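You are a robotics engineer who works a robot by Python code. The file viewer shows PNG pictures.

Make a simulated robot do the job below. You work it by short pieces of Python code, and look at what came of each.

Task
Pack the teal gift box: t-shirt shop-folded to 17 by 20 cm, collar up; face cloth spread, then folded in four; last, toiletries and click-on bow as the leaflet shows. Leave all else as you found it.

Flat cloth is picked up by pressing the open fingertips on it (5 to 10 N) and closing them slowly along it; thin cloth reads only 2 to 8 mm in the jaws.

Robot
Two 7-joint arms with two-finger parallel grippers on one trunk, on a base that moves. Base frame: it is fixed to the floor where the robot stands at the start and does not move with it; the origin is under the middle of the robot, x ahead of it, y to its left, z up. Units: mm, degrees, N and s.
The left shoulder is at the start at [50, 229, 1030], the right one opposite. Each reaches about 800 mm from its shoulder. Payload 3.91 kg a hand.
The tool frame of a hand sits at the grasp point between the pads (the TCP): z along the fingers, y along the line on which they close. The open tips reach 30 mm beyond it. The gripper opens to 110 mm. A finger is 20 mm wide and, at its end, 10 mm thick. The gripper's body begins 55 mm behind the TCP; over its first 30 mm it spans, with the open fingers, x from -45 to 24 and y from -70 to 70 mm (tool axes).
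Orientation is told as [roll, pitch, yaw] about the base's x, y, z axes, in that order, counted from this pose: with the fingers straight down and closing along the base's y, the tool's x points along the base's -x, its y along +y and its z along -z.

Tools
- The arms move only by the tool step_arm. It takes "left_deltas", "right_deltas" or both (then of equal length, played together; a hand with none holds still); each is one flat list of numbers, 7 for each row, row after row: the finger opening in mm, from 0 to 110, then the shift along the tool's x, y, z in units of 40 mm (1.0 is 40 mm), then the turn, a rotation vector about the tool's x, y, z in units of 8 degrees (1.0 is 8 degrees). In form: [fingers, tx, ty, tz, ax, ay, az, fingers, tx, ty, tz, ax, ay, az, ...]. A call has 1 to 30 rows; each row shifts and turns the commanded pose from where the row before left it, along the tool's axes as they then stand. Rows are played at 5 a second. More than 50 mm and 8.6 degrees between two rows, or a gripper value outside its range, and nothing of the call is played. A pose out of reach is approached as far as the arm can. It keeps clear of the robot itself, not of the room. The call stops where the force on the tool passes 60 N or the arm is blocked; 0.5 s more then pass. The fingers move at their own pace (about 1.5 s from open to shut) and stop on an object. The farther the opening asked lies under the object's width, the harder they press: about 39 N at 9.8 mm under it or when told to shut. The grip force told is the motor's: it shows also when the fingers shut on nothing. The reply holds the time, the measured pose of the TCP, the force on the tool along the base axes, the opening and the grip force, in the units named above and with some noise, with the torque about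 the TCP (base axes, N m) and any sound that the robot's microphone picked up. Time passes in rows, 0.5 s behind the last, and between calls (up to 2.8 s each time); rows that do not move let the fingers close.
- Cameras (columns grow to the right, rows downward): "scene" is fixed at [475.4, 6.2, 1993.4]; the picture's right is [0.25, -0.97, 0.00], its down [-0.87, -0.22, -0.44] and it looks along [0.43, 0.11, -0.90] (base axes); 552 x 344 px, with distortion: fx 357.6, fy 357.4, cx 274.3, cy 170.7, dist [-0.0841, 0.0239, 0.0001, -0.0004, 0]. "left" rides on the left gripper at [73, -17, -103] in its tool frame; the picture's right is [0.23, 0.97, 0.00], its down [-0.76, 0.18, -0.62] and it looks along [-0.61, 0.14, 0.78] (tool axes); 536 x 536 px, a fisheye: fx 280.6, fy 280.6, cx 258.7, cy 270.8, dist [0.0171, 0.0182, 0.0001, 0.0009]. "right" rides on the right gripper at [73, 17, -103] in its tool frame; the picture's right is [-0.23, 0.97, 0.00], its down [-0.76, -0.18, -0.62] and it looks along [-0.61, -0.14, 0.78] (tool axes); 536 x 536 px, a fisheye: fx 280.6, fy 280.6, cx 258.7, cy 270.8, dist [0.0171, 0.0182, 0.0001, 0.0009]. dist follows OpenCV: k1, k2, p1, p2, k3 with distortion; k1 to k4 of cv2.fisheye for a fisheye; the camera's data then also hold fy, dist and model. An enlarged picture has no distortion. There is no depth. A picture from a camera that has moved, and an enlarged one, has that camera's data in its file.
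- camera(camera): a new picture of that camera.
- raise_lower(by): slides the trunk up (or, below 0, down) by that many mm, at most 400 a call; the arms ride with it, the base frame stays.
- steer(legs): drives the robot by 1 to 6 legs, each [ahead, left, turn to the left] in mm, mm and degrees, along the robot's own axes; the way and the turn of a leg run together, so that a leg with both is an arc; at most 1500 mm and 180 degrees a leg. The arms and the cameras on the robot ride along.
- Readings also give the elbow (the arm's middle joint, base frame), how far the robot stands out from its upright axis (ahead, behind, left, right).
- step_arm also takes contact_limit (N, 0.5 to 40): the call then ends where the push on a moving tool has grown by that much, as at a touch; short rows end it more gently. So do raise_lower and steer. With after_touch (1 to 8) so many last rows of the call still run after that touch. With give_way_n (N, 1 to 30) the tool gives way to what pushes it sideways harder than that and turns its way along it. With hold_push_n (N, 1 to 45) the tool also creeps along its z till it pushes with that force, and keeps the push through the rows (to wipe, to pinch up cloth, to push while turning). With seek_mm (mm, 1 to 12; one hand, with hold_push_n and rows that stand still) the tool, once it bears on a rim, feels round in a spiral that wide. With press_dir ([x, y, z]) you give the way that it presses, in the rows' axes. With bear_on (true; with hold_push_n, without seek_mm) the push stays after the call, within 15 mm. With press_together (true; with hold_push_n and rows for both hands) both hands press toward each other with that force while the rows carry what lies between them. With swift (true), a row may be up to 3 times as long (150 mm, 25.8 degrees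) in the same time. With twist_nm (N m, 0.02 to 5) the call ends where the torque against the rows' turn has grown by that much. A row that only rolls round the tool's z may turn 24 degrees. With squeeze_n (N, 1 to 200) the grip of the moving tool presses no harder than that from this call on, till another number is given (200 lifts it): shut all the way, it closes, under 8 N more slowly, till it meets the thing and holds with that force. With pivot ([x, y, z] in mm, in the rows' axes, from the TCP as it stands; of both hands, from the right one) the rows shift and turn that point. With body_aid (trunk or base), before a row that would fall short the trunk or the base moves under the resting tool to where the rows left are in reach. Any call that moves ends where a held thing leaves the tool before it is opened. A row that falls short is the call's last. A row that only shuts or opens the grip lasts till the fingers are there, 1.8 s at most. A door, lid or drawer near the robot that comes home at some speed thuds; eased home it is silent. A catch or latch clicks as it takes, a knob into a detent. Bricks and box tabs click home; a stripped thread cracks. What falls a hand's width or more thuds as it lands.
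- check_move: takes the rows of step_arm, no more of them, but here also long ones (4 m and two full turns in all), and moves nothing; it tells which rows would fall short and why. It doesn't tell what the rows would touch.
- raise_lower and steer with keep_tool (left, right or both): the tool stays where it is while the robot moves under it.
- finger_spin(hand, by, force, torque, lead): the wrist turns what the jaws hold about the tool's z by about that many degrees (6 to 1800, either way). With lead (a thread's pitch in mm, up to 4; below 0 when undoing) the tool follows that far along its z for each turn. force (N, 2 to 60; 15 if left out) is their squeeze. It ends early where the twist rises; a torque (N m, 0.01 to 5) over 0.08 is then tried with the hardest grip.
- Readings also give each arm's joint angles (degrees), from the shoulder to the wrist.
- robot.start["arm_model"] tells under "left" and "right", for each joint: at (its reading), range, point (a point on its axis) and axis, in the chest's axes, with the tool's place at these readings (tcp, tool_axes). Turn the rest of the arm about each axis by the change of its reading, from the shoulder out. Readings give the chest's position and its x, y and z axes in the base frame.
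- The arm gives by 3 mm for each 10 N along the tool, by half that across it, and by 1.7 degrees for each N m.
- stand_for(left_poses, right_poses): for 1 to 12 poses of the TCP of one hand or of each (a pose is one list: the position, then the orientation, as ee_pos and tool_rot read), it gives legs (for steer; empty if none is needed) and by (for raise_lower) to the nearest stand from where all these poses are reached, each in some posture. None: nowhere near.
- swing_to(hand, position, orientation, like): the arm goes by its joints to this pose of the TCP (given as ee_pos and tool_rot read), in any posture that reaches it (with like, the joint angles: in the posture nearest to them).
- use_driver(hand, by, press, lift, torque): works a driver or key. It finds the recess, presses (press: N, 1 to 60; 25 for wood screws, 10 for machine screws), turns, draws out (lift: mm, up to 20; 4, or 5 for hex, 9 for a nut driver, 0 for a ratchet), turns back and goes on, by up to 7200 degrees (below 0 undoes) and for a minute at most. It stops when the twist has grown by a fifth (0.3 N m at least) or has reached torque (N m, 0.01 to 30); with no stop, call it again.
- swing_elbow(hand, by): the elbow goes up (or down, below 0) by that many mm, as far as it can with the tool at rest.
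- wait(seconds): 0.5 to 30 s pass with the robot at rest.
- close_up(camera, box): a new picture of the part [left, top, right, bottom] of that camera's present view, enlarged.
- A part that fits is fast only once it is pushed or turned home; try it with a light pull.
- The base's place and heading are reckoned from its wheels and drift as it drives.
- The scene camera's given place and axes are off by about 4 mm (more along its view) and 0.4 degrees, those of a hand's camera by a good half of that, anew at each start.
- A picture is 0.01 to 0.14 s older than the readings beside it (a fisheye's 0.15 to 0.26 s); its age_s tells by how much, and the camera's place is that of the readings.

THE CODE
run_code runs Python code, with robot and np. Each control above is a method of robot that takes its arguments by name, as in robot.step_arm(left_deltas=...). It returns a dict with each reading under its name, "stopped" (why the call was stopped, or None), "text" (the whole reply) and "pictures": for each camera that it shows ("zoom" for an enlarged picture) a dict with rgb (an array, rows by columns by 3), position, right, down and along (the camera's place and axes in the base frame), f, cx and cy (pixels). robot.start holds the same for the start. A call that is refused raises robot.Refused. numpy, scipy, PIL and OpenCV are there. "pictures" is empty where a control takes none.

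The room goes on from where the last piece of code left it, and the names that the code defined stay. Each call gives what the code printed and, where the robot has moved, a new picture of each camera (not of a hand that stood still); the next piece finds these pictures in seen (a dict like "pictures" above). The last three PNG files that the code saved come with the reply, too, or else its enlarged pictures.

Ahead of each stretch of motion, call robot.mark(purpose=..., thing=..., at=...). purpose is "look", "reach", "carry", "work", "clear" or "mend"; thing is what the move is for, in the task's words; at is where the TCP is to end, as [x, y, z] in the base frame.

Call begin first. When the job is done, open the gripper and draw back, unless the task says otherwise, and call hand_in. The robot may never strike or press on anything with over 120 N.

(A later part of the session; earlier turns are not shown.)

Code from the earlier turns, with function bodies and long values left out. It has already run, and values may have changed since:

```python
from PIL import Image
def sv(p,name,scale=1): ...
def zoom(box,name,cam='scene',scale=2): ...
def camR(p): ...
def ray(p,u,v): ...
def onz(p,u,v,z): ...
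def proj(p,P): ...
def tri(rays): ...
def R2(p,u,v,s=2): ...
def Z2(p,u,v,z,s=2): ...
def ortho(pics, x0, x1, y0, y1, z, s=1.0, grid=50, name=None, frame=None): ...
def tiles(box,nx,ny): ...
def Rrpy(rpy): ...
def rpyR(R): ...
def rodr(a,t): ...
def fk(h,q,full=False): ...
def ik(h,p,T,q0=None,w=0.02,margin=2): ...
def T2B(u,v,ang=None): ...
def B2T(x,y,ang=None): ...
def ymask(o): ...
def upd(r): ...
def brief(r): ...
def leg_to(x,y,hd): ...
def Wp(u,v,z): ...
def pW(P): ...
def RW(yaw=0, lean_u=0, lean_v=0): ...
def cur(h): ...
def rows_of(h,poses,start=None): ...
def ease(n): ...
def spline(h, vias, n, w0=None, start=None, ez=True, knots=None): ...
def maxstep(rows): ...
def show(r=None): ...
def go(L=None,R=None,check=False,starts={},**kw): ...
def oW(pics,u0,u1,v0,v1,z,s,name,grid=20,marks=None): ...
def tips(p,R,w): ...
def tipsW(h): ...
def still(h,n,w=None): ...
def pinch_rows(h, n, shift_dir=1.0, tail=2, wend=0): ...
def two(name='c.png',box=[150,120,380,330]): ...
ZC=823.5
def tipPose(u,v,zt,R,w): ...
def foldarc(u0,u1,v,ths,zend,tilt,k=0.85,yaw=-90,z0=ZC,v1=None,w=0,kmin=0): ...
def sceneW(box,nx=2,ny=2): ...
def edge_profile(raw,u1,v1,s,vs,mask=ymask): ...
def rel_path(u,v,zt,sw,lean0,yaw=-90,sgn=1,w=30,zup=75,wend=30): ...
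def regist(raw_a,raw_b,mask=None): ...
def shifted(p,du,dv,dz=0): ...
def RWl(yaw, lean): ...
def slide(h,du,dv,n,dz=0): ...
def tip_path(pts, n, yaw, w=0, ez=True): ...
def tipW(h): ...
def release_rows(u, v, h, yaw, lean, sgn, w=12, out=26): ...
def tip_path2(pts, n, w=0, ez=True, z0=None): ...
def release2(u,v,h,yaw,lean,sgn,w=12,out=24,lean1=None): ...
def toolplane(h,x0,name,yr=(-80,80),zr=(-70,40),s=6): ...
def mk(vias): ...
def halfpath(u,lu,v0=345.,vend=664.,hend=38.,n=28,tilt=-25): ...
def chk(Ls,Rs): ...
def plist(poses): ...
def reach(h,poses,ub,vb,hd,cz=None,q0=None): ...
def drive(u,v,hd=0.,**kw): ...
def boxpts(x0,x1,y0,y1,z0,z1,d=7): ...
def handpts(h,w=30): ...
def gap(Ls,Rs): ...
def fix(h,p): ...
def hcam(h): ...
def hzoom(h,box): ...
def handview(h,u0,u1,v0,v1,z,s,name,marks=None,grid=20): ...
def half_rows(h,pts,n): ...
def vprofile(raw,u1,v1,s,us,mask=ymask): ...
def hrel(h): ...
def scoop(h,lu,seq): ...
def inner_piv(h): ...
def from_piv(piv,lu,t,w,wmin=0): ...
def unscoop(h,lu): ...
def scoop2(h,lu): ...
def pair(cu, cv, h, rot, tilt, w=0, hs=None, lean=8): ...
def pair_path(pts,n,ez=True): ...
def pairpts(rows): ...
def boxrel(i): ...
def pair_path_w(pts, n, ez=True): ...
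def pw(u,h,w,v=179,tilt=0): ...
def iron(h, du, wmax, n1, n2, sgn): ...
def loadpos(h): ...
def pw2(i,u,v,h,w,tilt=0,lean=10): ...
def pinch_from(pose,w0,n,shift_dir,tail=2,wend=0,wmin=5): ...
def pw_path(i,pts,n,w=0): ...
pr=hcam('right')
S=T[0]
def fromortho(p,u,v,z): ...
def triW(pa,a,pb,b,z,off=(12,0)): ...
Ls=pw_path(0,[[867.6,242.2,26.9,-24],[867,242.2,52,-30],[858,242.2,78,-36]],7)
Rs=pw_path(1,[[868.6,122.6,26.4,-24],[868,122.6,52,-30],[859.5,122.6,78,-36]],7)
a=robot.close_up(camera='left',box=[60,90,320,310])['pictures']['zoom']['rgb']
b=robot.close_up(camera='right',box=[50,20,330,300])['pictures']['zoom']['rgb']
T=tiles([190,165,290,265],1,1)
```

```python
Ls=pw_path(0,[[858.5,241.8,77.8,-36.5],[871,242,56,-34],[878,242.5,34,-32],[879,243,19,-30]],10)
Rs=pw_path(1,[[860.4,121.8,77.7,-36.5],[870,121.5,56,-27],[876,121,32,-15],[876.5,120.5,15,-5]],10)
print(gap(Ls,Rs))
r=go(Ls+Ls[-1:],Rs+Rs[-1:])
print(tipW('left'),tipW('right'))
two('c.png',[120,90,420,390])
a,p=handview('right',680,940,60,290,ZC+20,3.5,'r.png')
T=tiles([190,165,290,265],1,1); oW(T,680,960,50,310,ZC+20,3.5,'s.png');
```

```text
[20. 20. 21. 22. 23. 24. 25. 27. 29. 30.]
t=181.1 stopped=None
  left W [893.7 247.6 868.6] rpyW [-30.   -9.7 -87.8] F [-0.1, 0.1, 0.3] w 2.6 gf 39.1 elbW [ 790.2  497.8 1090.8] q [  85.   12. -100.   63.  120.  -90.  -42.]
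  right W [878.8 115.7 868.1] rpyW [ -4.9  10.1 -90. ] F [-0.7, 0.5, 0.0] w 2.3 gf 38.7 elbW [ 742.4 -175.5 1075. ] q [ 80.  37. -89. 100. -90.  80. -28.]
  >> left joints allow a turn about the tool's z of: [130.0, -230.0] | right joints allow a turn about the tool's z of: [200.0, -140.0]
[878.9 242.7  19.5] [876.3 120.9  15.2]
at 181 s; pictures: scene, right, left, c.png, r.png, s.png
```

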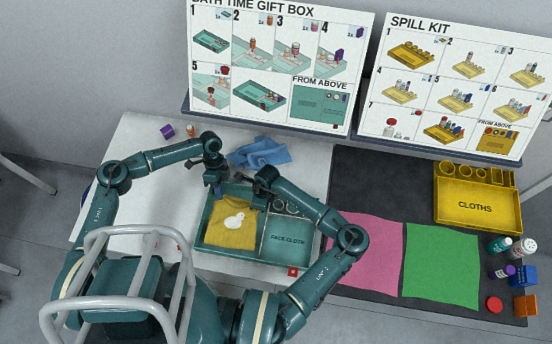

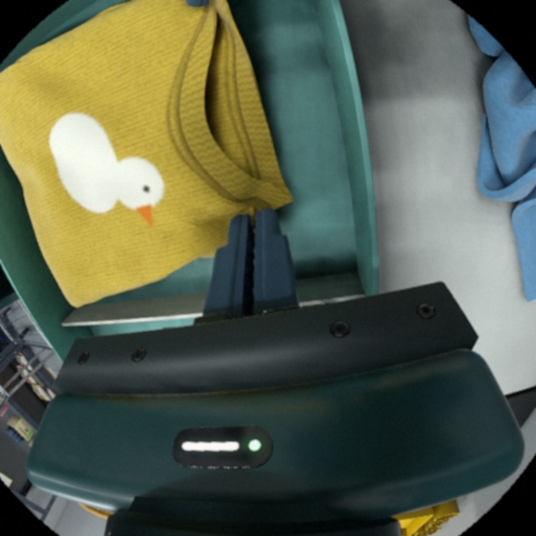

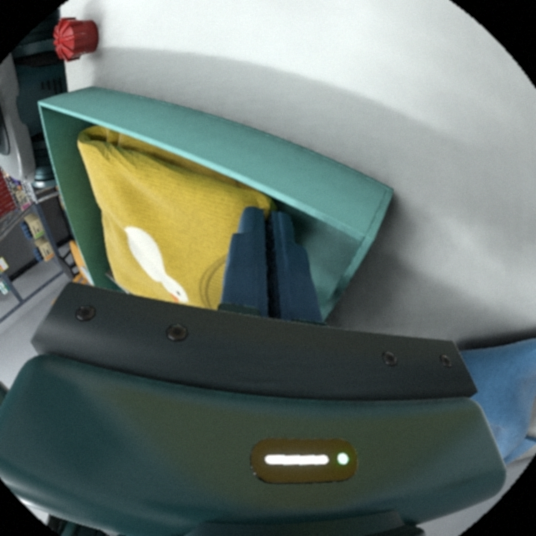

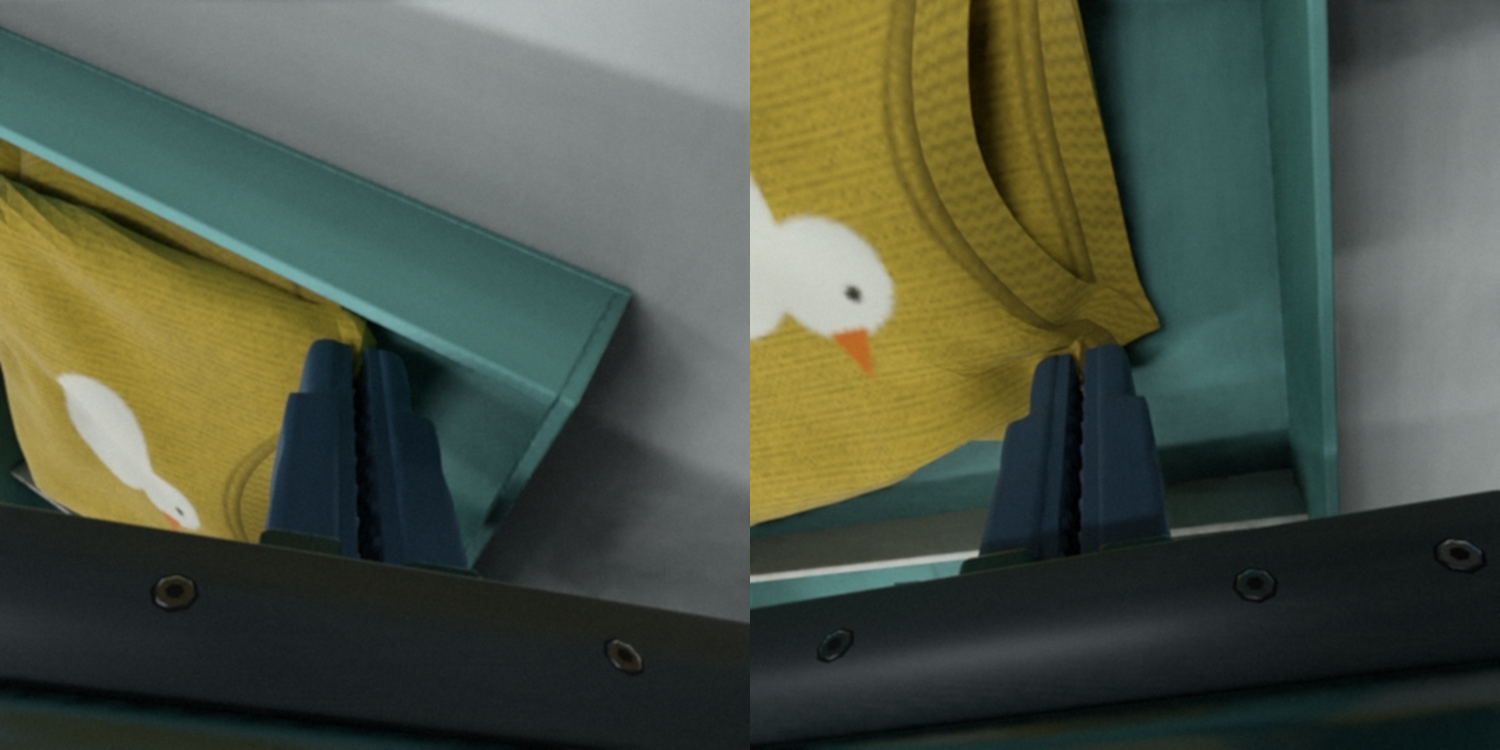

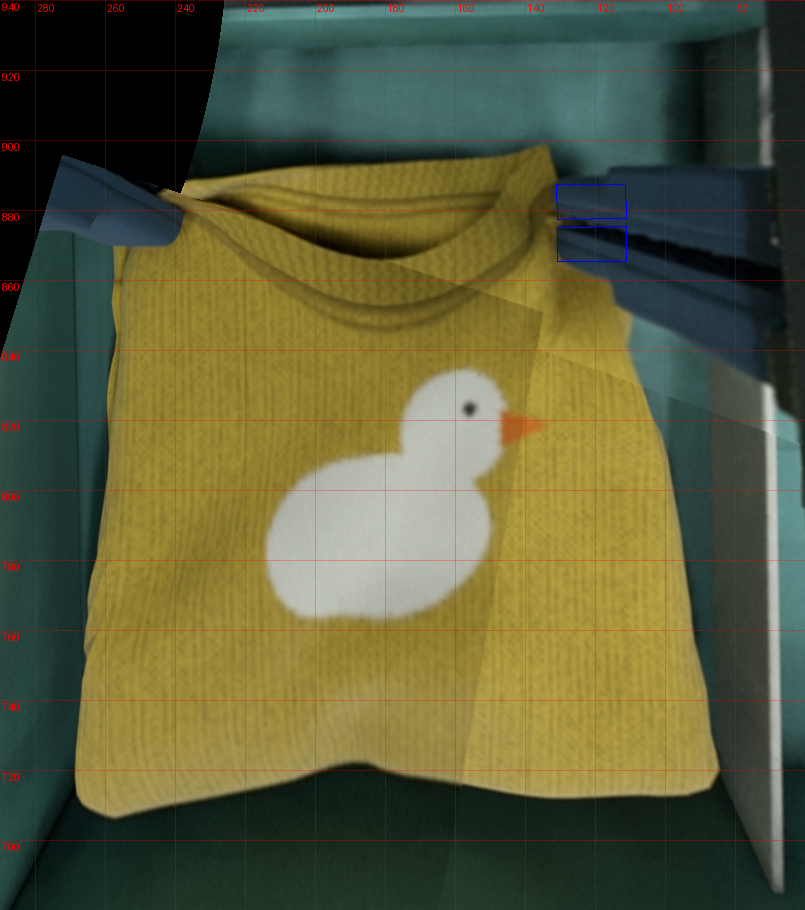

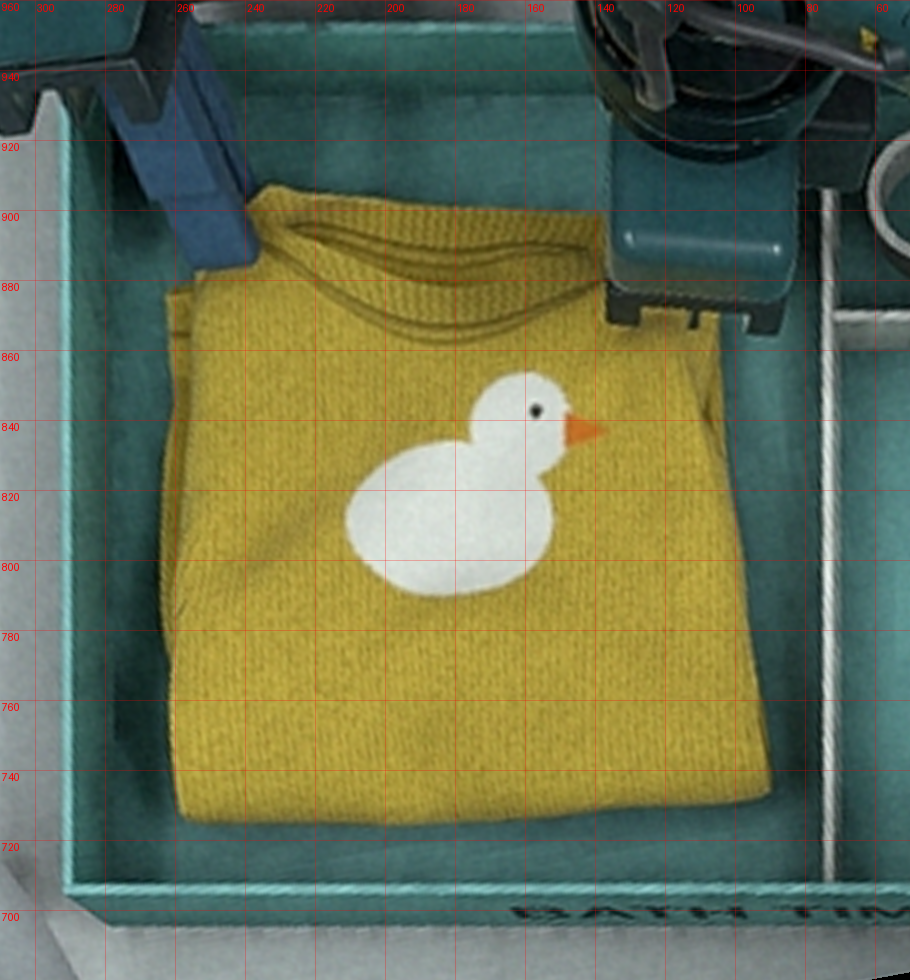

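```python
def inner_pose(i,uin,v,h,w,tilt):
    # place the inner face of the -u finger's tip at (uin,h)
    p,R,_=pw2(i,uin,v,h,w,tilt=tilt); return (p+R[:,1]*max(w,2.5)/2,R,w)
Ls=[inner_pose(0,*a) for a in [(879.5,242.7,18,0,-30),(880.5,242.7,16.5,0,-30),(880.5,242.7,16.5,7,-27),(880.5,242.7,15.5,12,-20),(880.5,242.7,14.5,17,-13),(880.5,242.7,13.5,22,-7),(880.5,242.7,13,27,-2),(880.5,242.7,13,30,1),(880.5,242.7,13,30,1)]]
Rs=[inner_pose(1,*a) for a in [(877,120.9,13,0,-5),(878,120.9,10.8,0,-4),(878,120.9,10.5,7,-4),(878,120.9,10.5,12,-4),(878,120.9,10.5,17,-4),(878,120.9,10.5,22,-4),(878,120.9,10.5,26,-4),(878,120.9,10.5,29,-4),(878,120.9,10.5,29,-4)]]
for S_,h in ((Ls,'left'),(Rs,'right')):
    out=[]
    for p,R,w in S_:
        P=np.array([pW(q) for q in p+handpts(h,w)@R.T]); m=P[:,2]<ZC+47; out.append(round(P[m,0].max(),1))
    print(h,out)
print(gap(Ls,Rs))
r=go(Ls,Rs)
two('c.png',[150,120,390,360])
T=tiles([190,165,290,265],1,1); oW(T,680,960,50,310,ZC+20,3.5,'s.png');
```

```text
left [np.float64(913.9), np.float64(915.3), np.float64(918.8), np.float64(919.4), np.float64(920.0), np.float64(920.6), np.float64(922.7), np.float64(924.5), np.float64(924.5)]
right [np.float64(895.3), np.float64(895.7), np.float64(901.5), np.float64(906.5), np.float64(911.4), np.float64(916.4), np.float64(920.4), np.float64(923.4), np.float64(923.4)]
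[30. 31. 27. 25. 25. 25. 25. 25. 25.]
t=183.3 stopped=None
  left W [895.1 248.4 866.2] rpyW [  0.6 -10.2 -89.7] F [-0.2, -0.4, 0.0] w 30.4 gf 0.4 elbW [ 779.7  548.4 1134. ] q [  93.   21. -107.   93.   95.  -64.  -20.]
  right W [894.5 115.4 862.8] rpyW [ -3.9  10.1 -90.4] F [-0.9, 0.5, -0.6] w 29.4 gf 0.3 elbW [ 745.8 -169.8 1073.9] q [ 79.  36. -89.  97. -91.  79. -30.]
  >> left joints allow a turn about the tool's z of: [150.0, -210.0] | right joints allow a turn about the tool's z of: [200.0, -140.0]
at 183 s; pictures: scene, right, left, c.png, s.png
```

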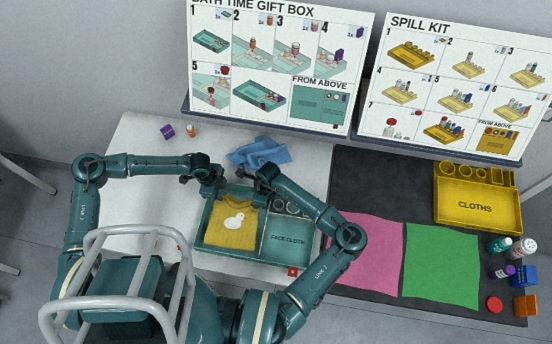

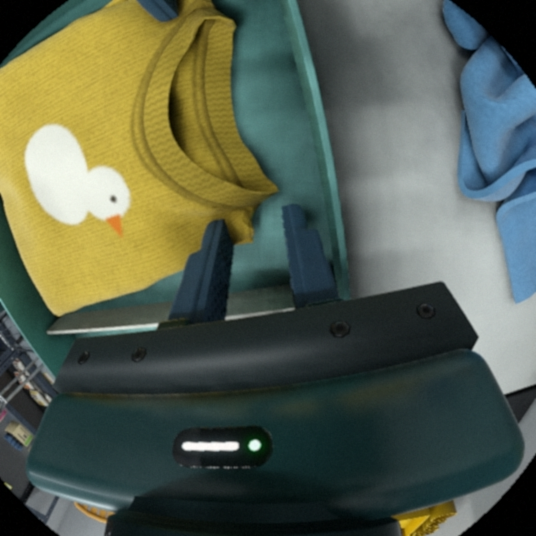

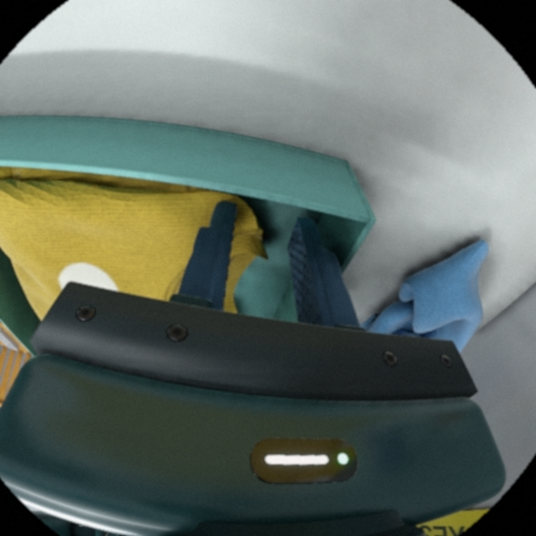

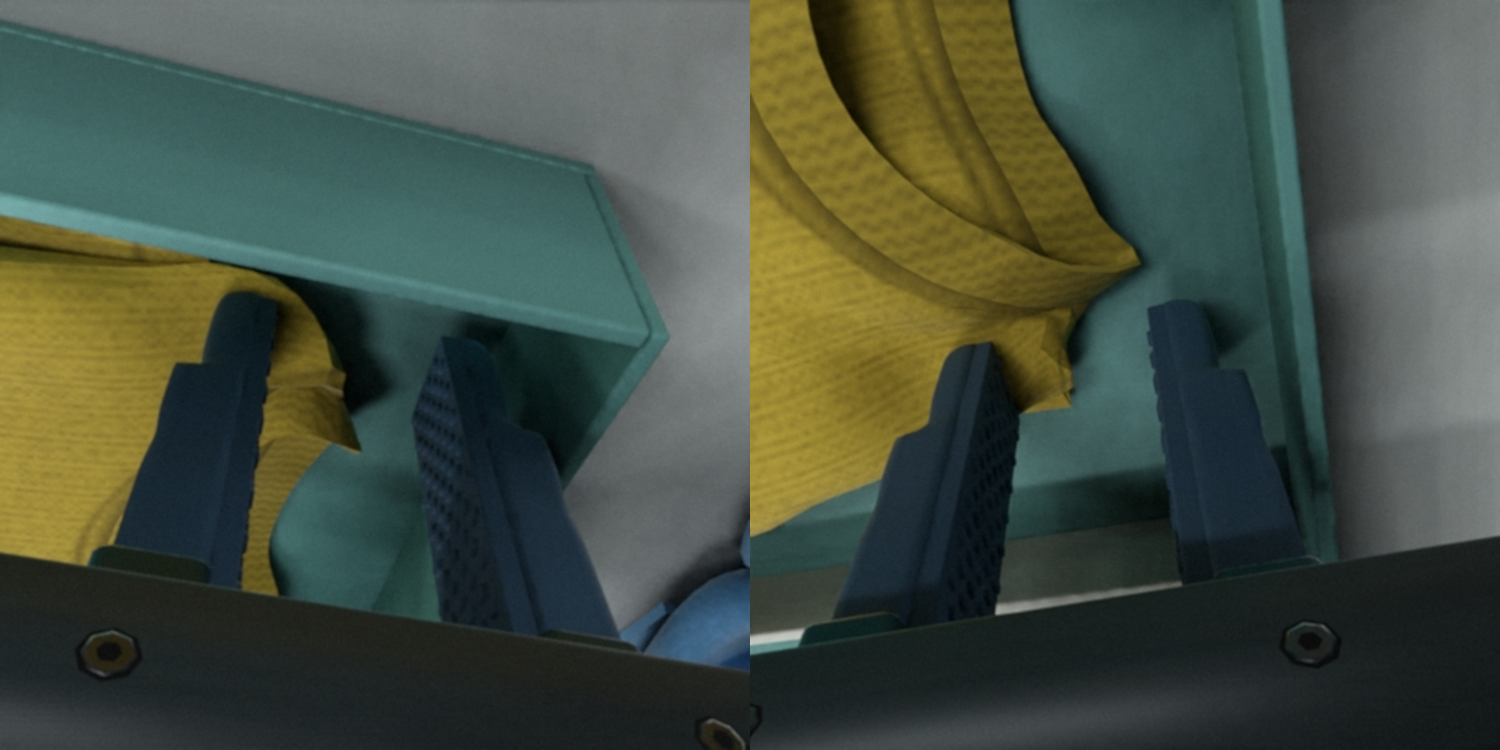

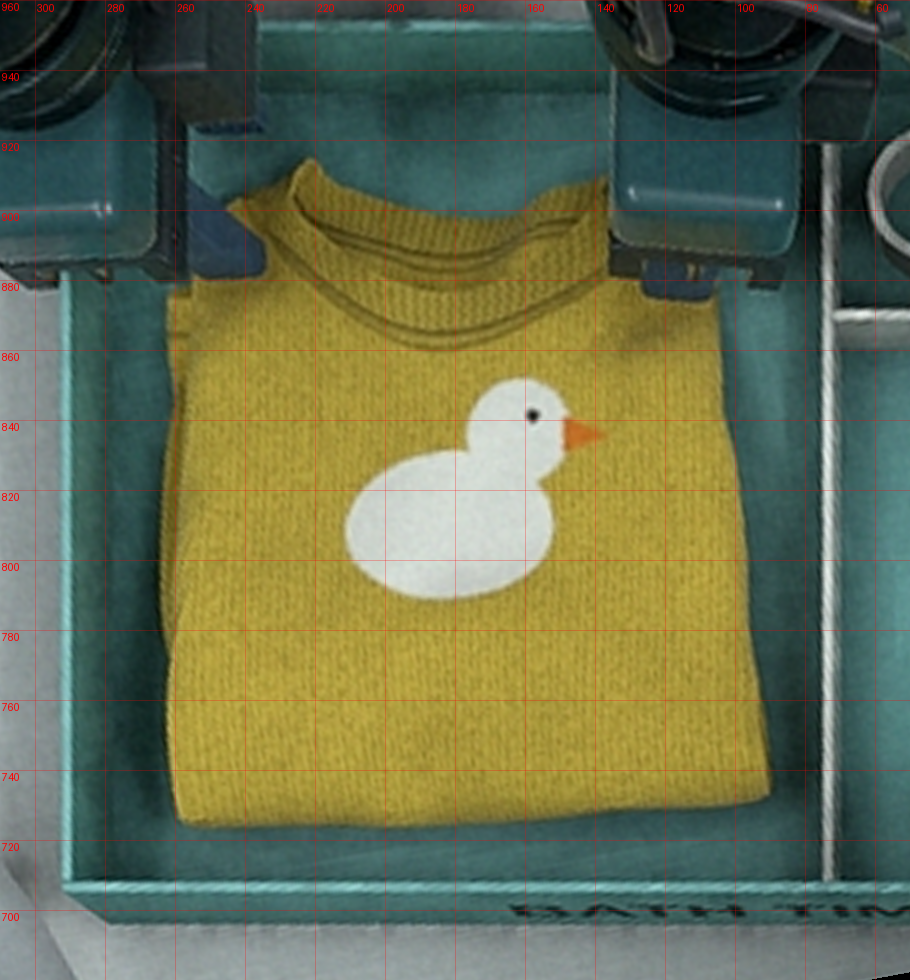

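```python
Ls=[inner_pose(0,*a) for a in [(880.5,242.7,10.5,30,1),(880.5,242.7,8.5,30,1),(883,242.7,8,27.5,1),(887,242.7,8,23.5,1),(891,242.7,8,19.5,1),(894,242.7,8,16.5,1),(894,242.7,8,16.5,1)]]
Rs=[inner_pose(1,*a) for a in [(878,120.9,10,29,-2),(878,120.9,9.3,29,0),(880.5,120.9,9,27,0),(884.5,120.9,8.6,23.5,0),(888.5,120.9,8.2,20,0),(891,120.9,8,18,0),(891,120.9,8,18,0)]]
r=go(Ls,Rs)
two('c.png',[150,120,390,360])
T=tiles([190,165,290,265],1,1); oW(T,680,960,50,310,ZC+20,3.5,'s.png');
```

```text
t=185.3 stopped=None
  left W [900.9 248.2 860.8] rpyW [  1.1  -9.8 -90.4] F [-0.1, 0.1, 0.5] w 16.2 gf 0.4 elbW [ 781.4  545.3 1130. ] q [  93.   20. -107.   92.   95.  -64.  -21.]
  right W [899.5 115.7 860.8] rpyW [ -0.3  10.1 -90.1] F [-1.3, 0.4, 1.7] w 18.2 gf 0.7 elbW [ 743.5 -172.8 1073.9] q [ 79.  37. -89.  98. -94.  77. -28.]
  >> left joints allow a turn about the tool's z of: [150.0, -210.0] | right joints allow a turn about the tool's z of: [200.0, -140.0]
at 185 s; pictures: scene, right, left, c.png, s.png
```

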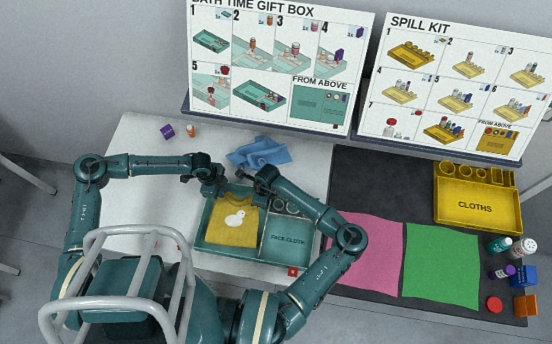

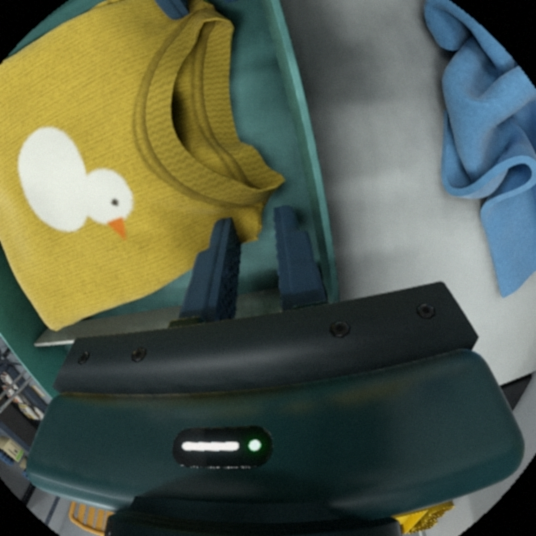

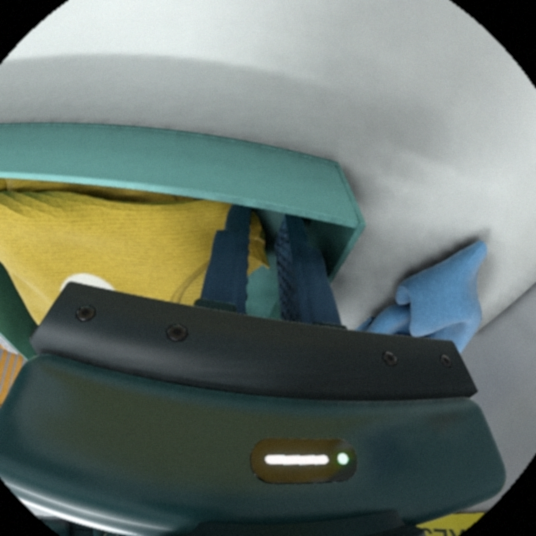

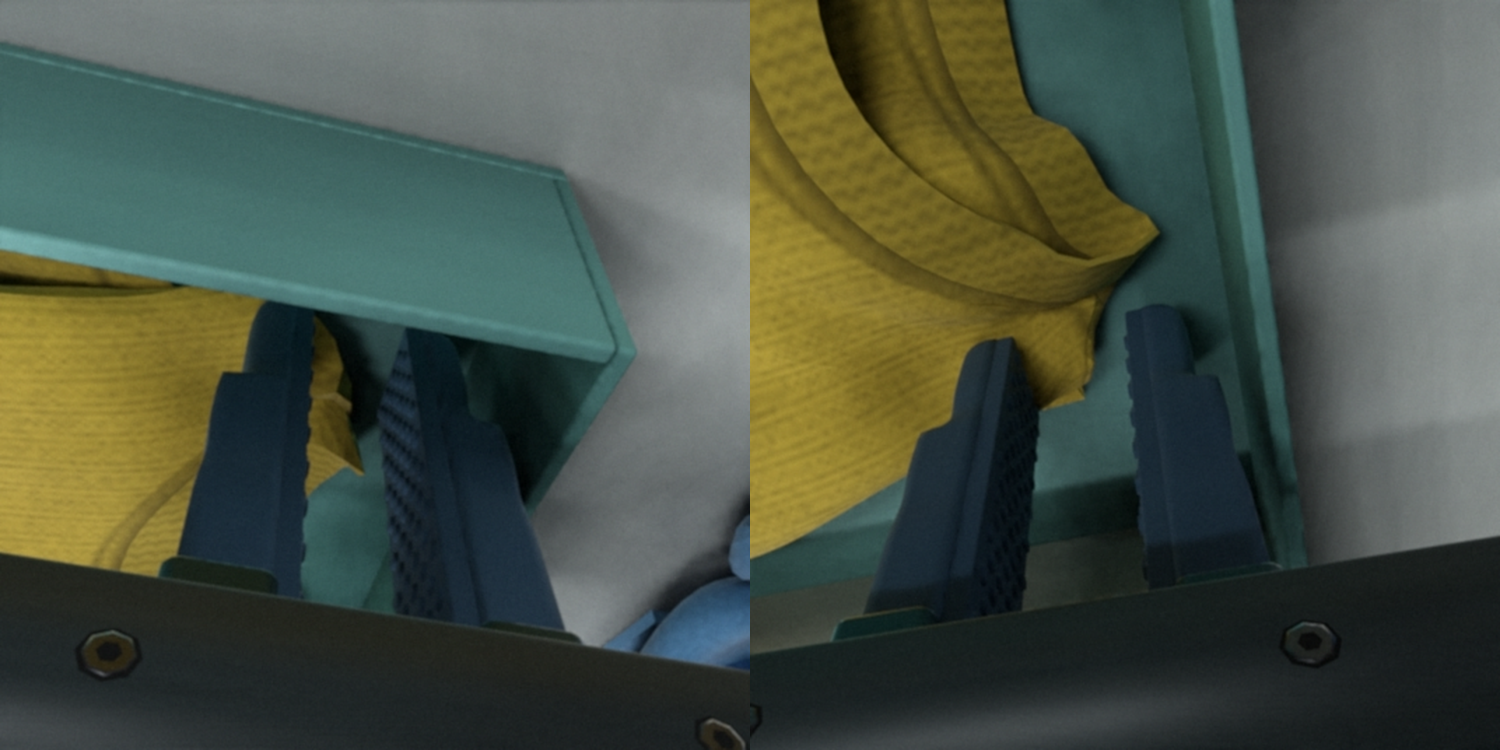

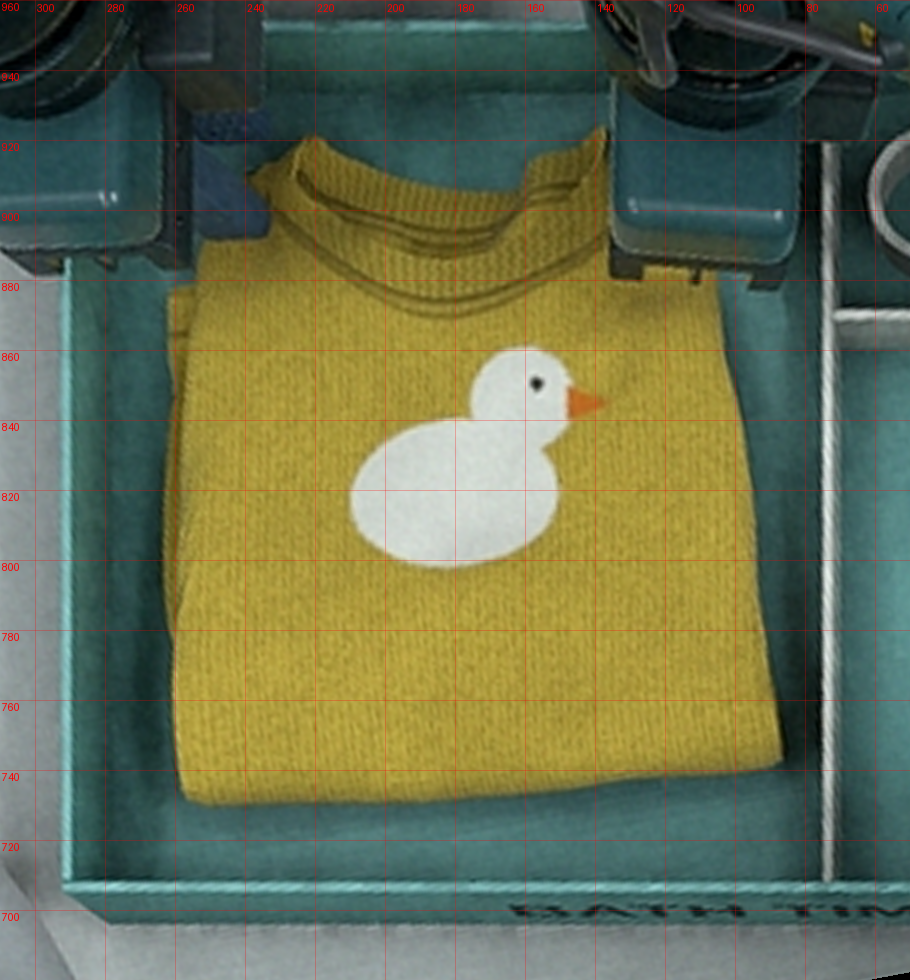

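```python
robot.mark(purpose='work',thing='t-shirt crease, to press it flat',at=[float(x) for x in Wp(742,178,ZC+45)])
Ls=spline('left',[pw2(0,901,242.7,24,18),pw2(0,885,241,56,16),pw2(0,800,238,58,4),pw2(0,742,236,46,0)],12)
Rs=spline('right',[pw2(1,899.5,120.9,24,20),pw2(1,885,120,56,16),pw2(1,805,117,58,4),pw2(1,751,115,46,0)],12)
print(gap(Ls,Rs)); go(Ls,Rs,check=True)
r=go(Ls,Rs)
two('c.png',[150,120,390,360])
a,p=handview('right',680,940,60,290,ZC+20,3.5,'r.png')
T=tiles([190,165,290,265],1,1); oW(T,680,960,50,310,ZC+20,3.5,'s.png');
```

```text
[26. 26. 25. 25. 25. 25. 25. 25. 25. 25. 25. 25.]
{'left_deltas': array([24.3,  0.6]), 'right_deltas': array([23.4,  0.2])}
every row is in reach
t=188.2 stopped=None
  left W [742.5 240.7 898.4] rpyW [ -0.2  -9.9 -89.8] F [-0.2, 0.0, -0.4] w 0.0 gf 30.5 elbW [ 771.2  560.  1173.2] q [ 102.   23. -108.  125.   90.  -63.   10.]
  right W [751.2 110.1 897.6] rpyW [  0.4   9.9 -89.9] F [-0.5, 0.0, -0.9] w 0.0 gf 30.7 elbW [ 708.4 -220.7 1087. ] q [ 82.  48. -89. 133. -97.  80.  -4.]
  >> left joints allow a turn about the tool's z of: [180.0, -160.0] | right joints allow a turn about the tool's z of: [180.0, -170.0]
at 188 s; pictures: scene, right, left, c.png, r.png, s.png
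```

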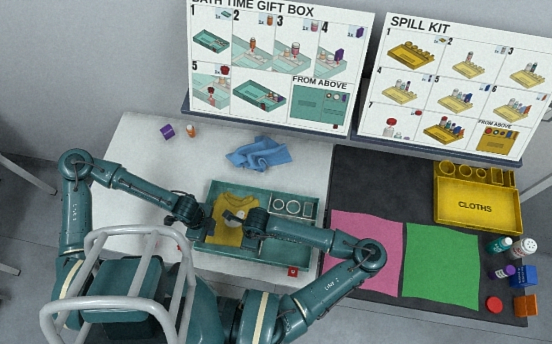

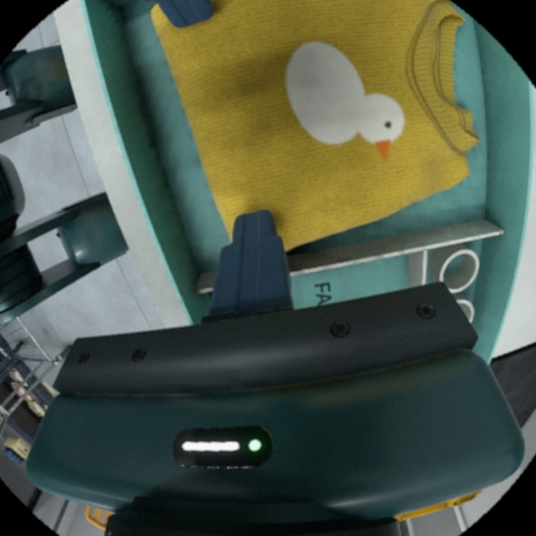

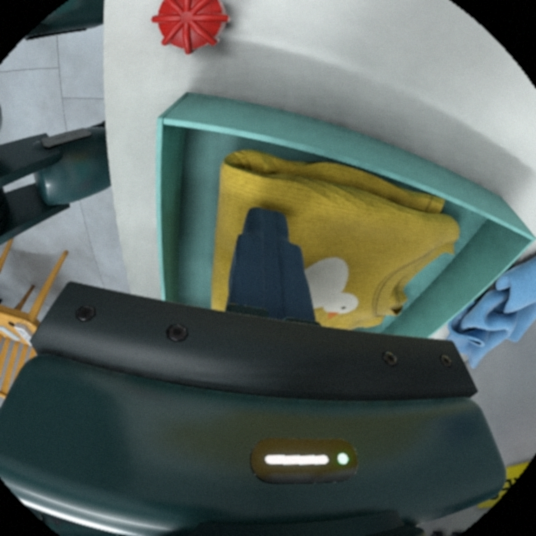

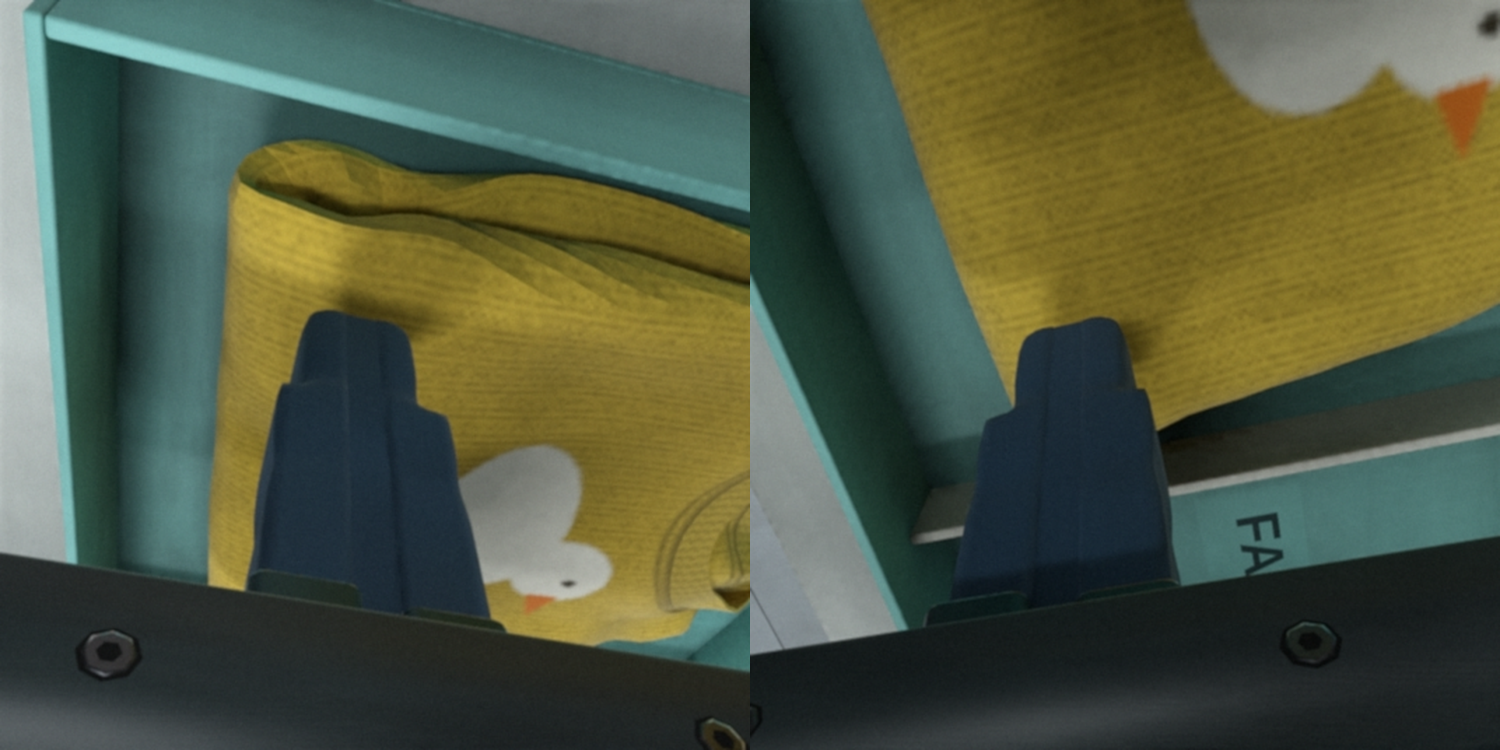

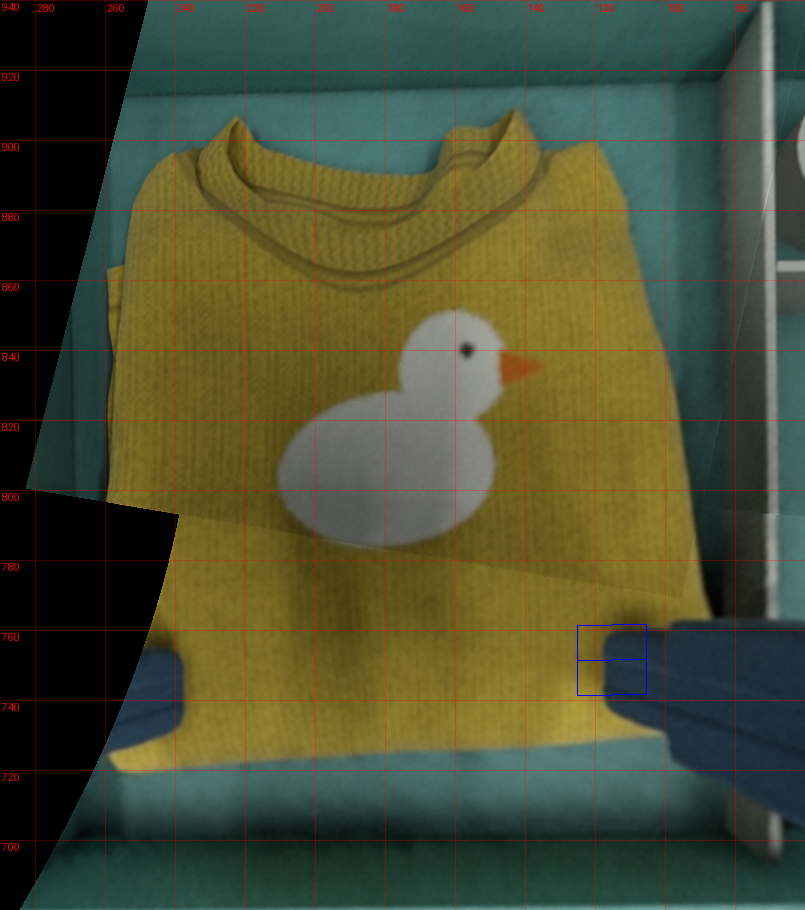

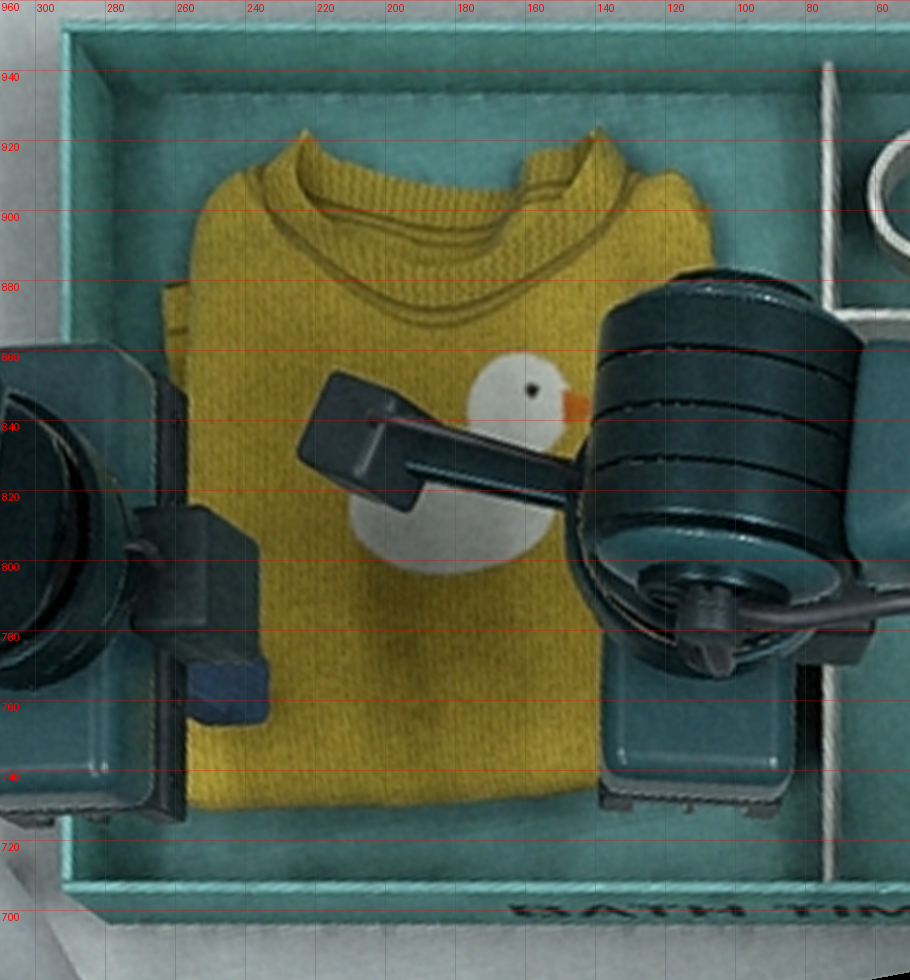

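```python
Ls=spline('left',[pw2(0,740,236,26,0),pw2(0,738,236,12.5,0)],7); Rs=spline('right',[pw2(1,748,116,26,0),pw2(1,746,116,12.5,0)],7)
r=go(Ls+Ls[-1:],Rs+Rs[-1:])
two('c.png',[150,120,390,360])
T=tiles([190,165,290,265],1,1); oW(T,680,960,50,310,ZC+20,3.5,'s.png');
```

```text
t=190.3 stopped=None
  left W [738.5 240.7 866.2] rpyW [  0.4  -9.9 -90.4] F [0.0, 0.4, 2.3] w 0.0 gf 30.4 elbW [ 775.8  553.5 1154. ] q [  98.   22. -111.  125.   83.  -61.   13.]
  right W [746.1 111.  866.3] rpyW [ -0.2   9.8 -89.9] F [-1.0, 0.1, 1.2] w 0.0 gf 29.8 elbW [ 707.5 -218.7 1075. ] q [  79.   47.  -93.  133. -103.   77.   -4.]
  >> left joints allow a turn about the tool's z of: [180.0, -160.0] | right joints allow a turn about the tool's z of: [180.0, -170.0]
at 190 s; pictures: scene, right, left, c.png, s.png
```

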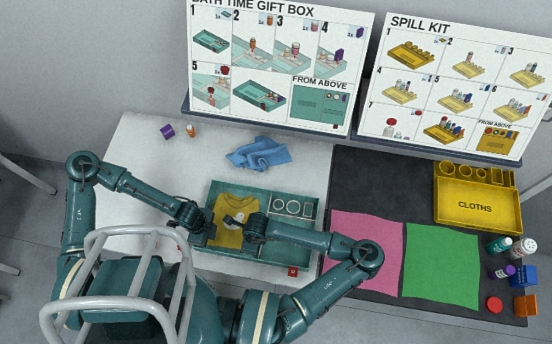

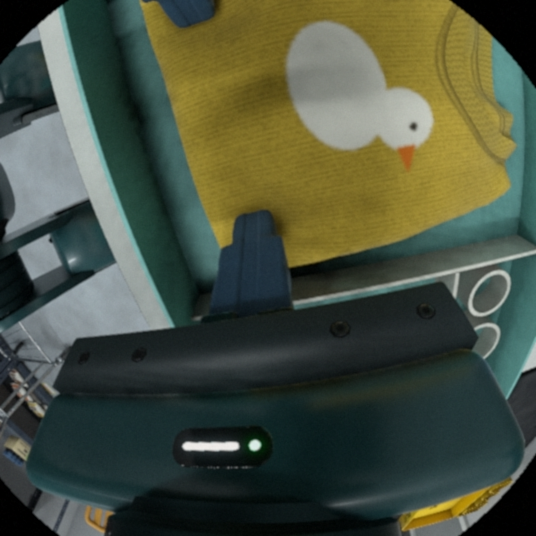

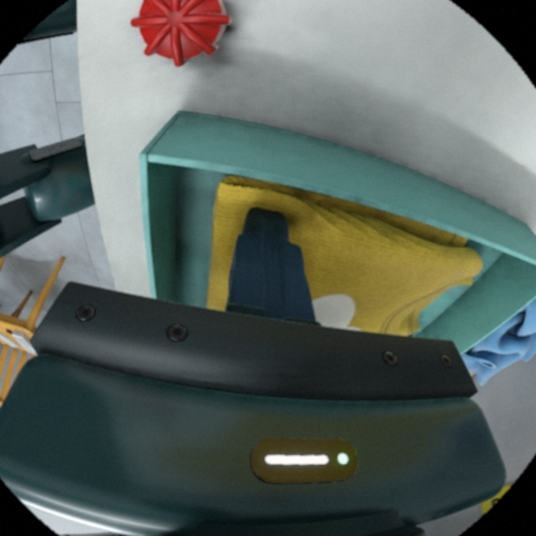

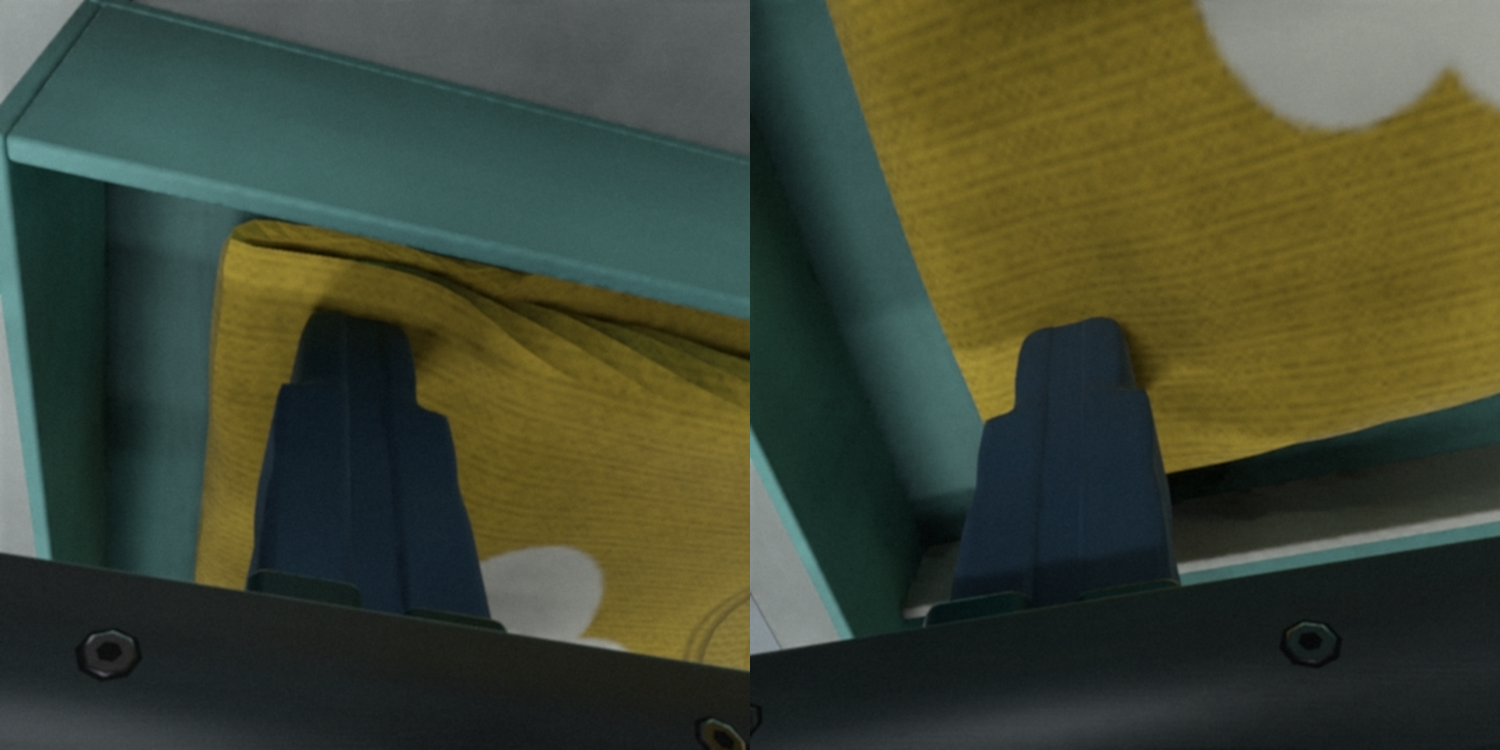

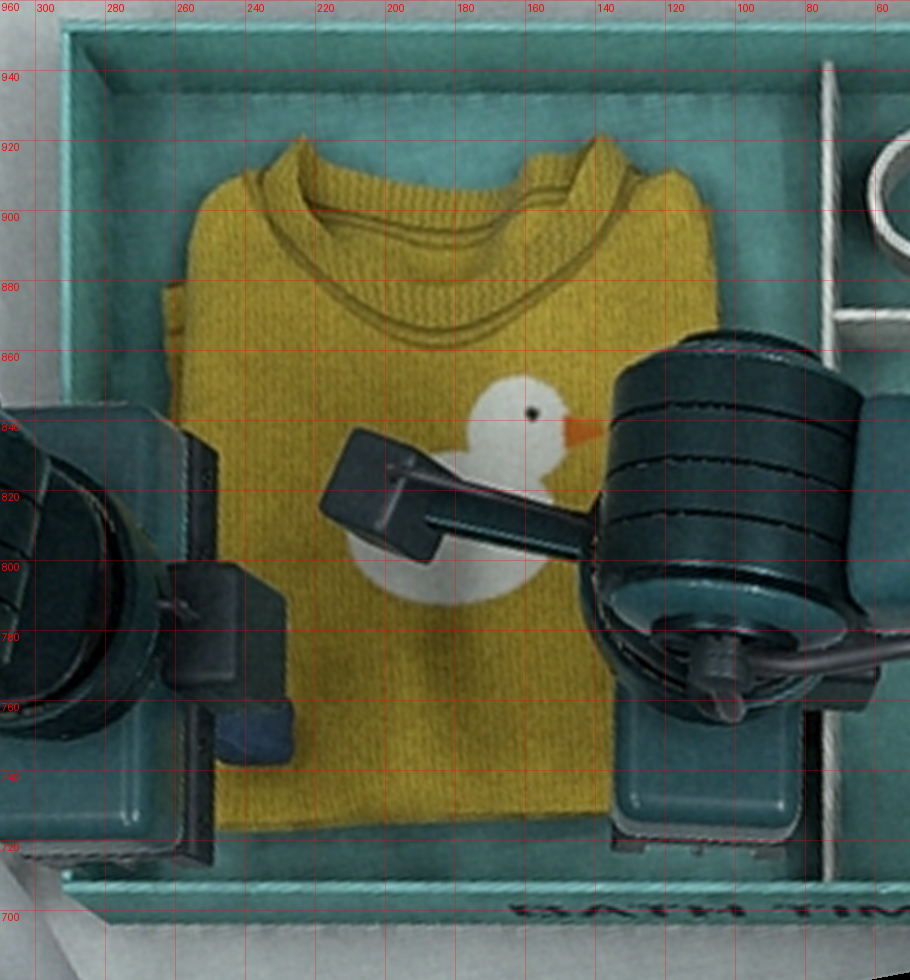

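```python
T=tiles([215,125,305,185],2,1); oW(T,990,1200,0,300,ZC+5,4,'s.png')
z=robot.close_up(camera='scene',box=[220,130,300,180])['pictures']['zoom']; print(z['rgb'].shape)
sv(np.array(Image.fromarray(z['rgb']).resize((1280,800),Image.LANCZOS)),'z.png')
T2=tiles([90,100,345,290],3,2); oW(T2,600,1220,-150,760,ZC,1.5,'a.png',grid=50);
```

```text
(347, 552, 3)
at 190 s; pictures: s.png, z.png, a.png
```

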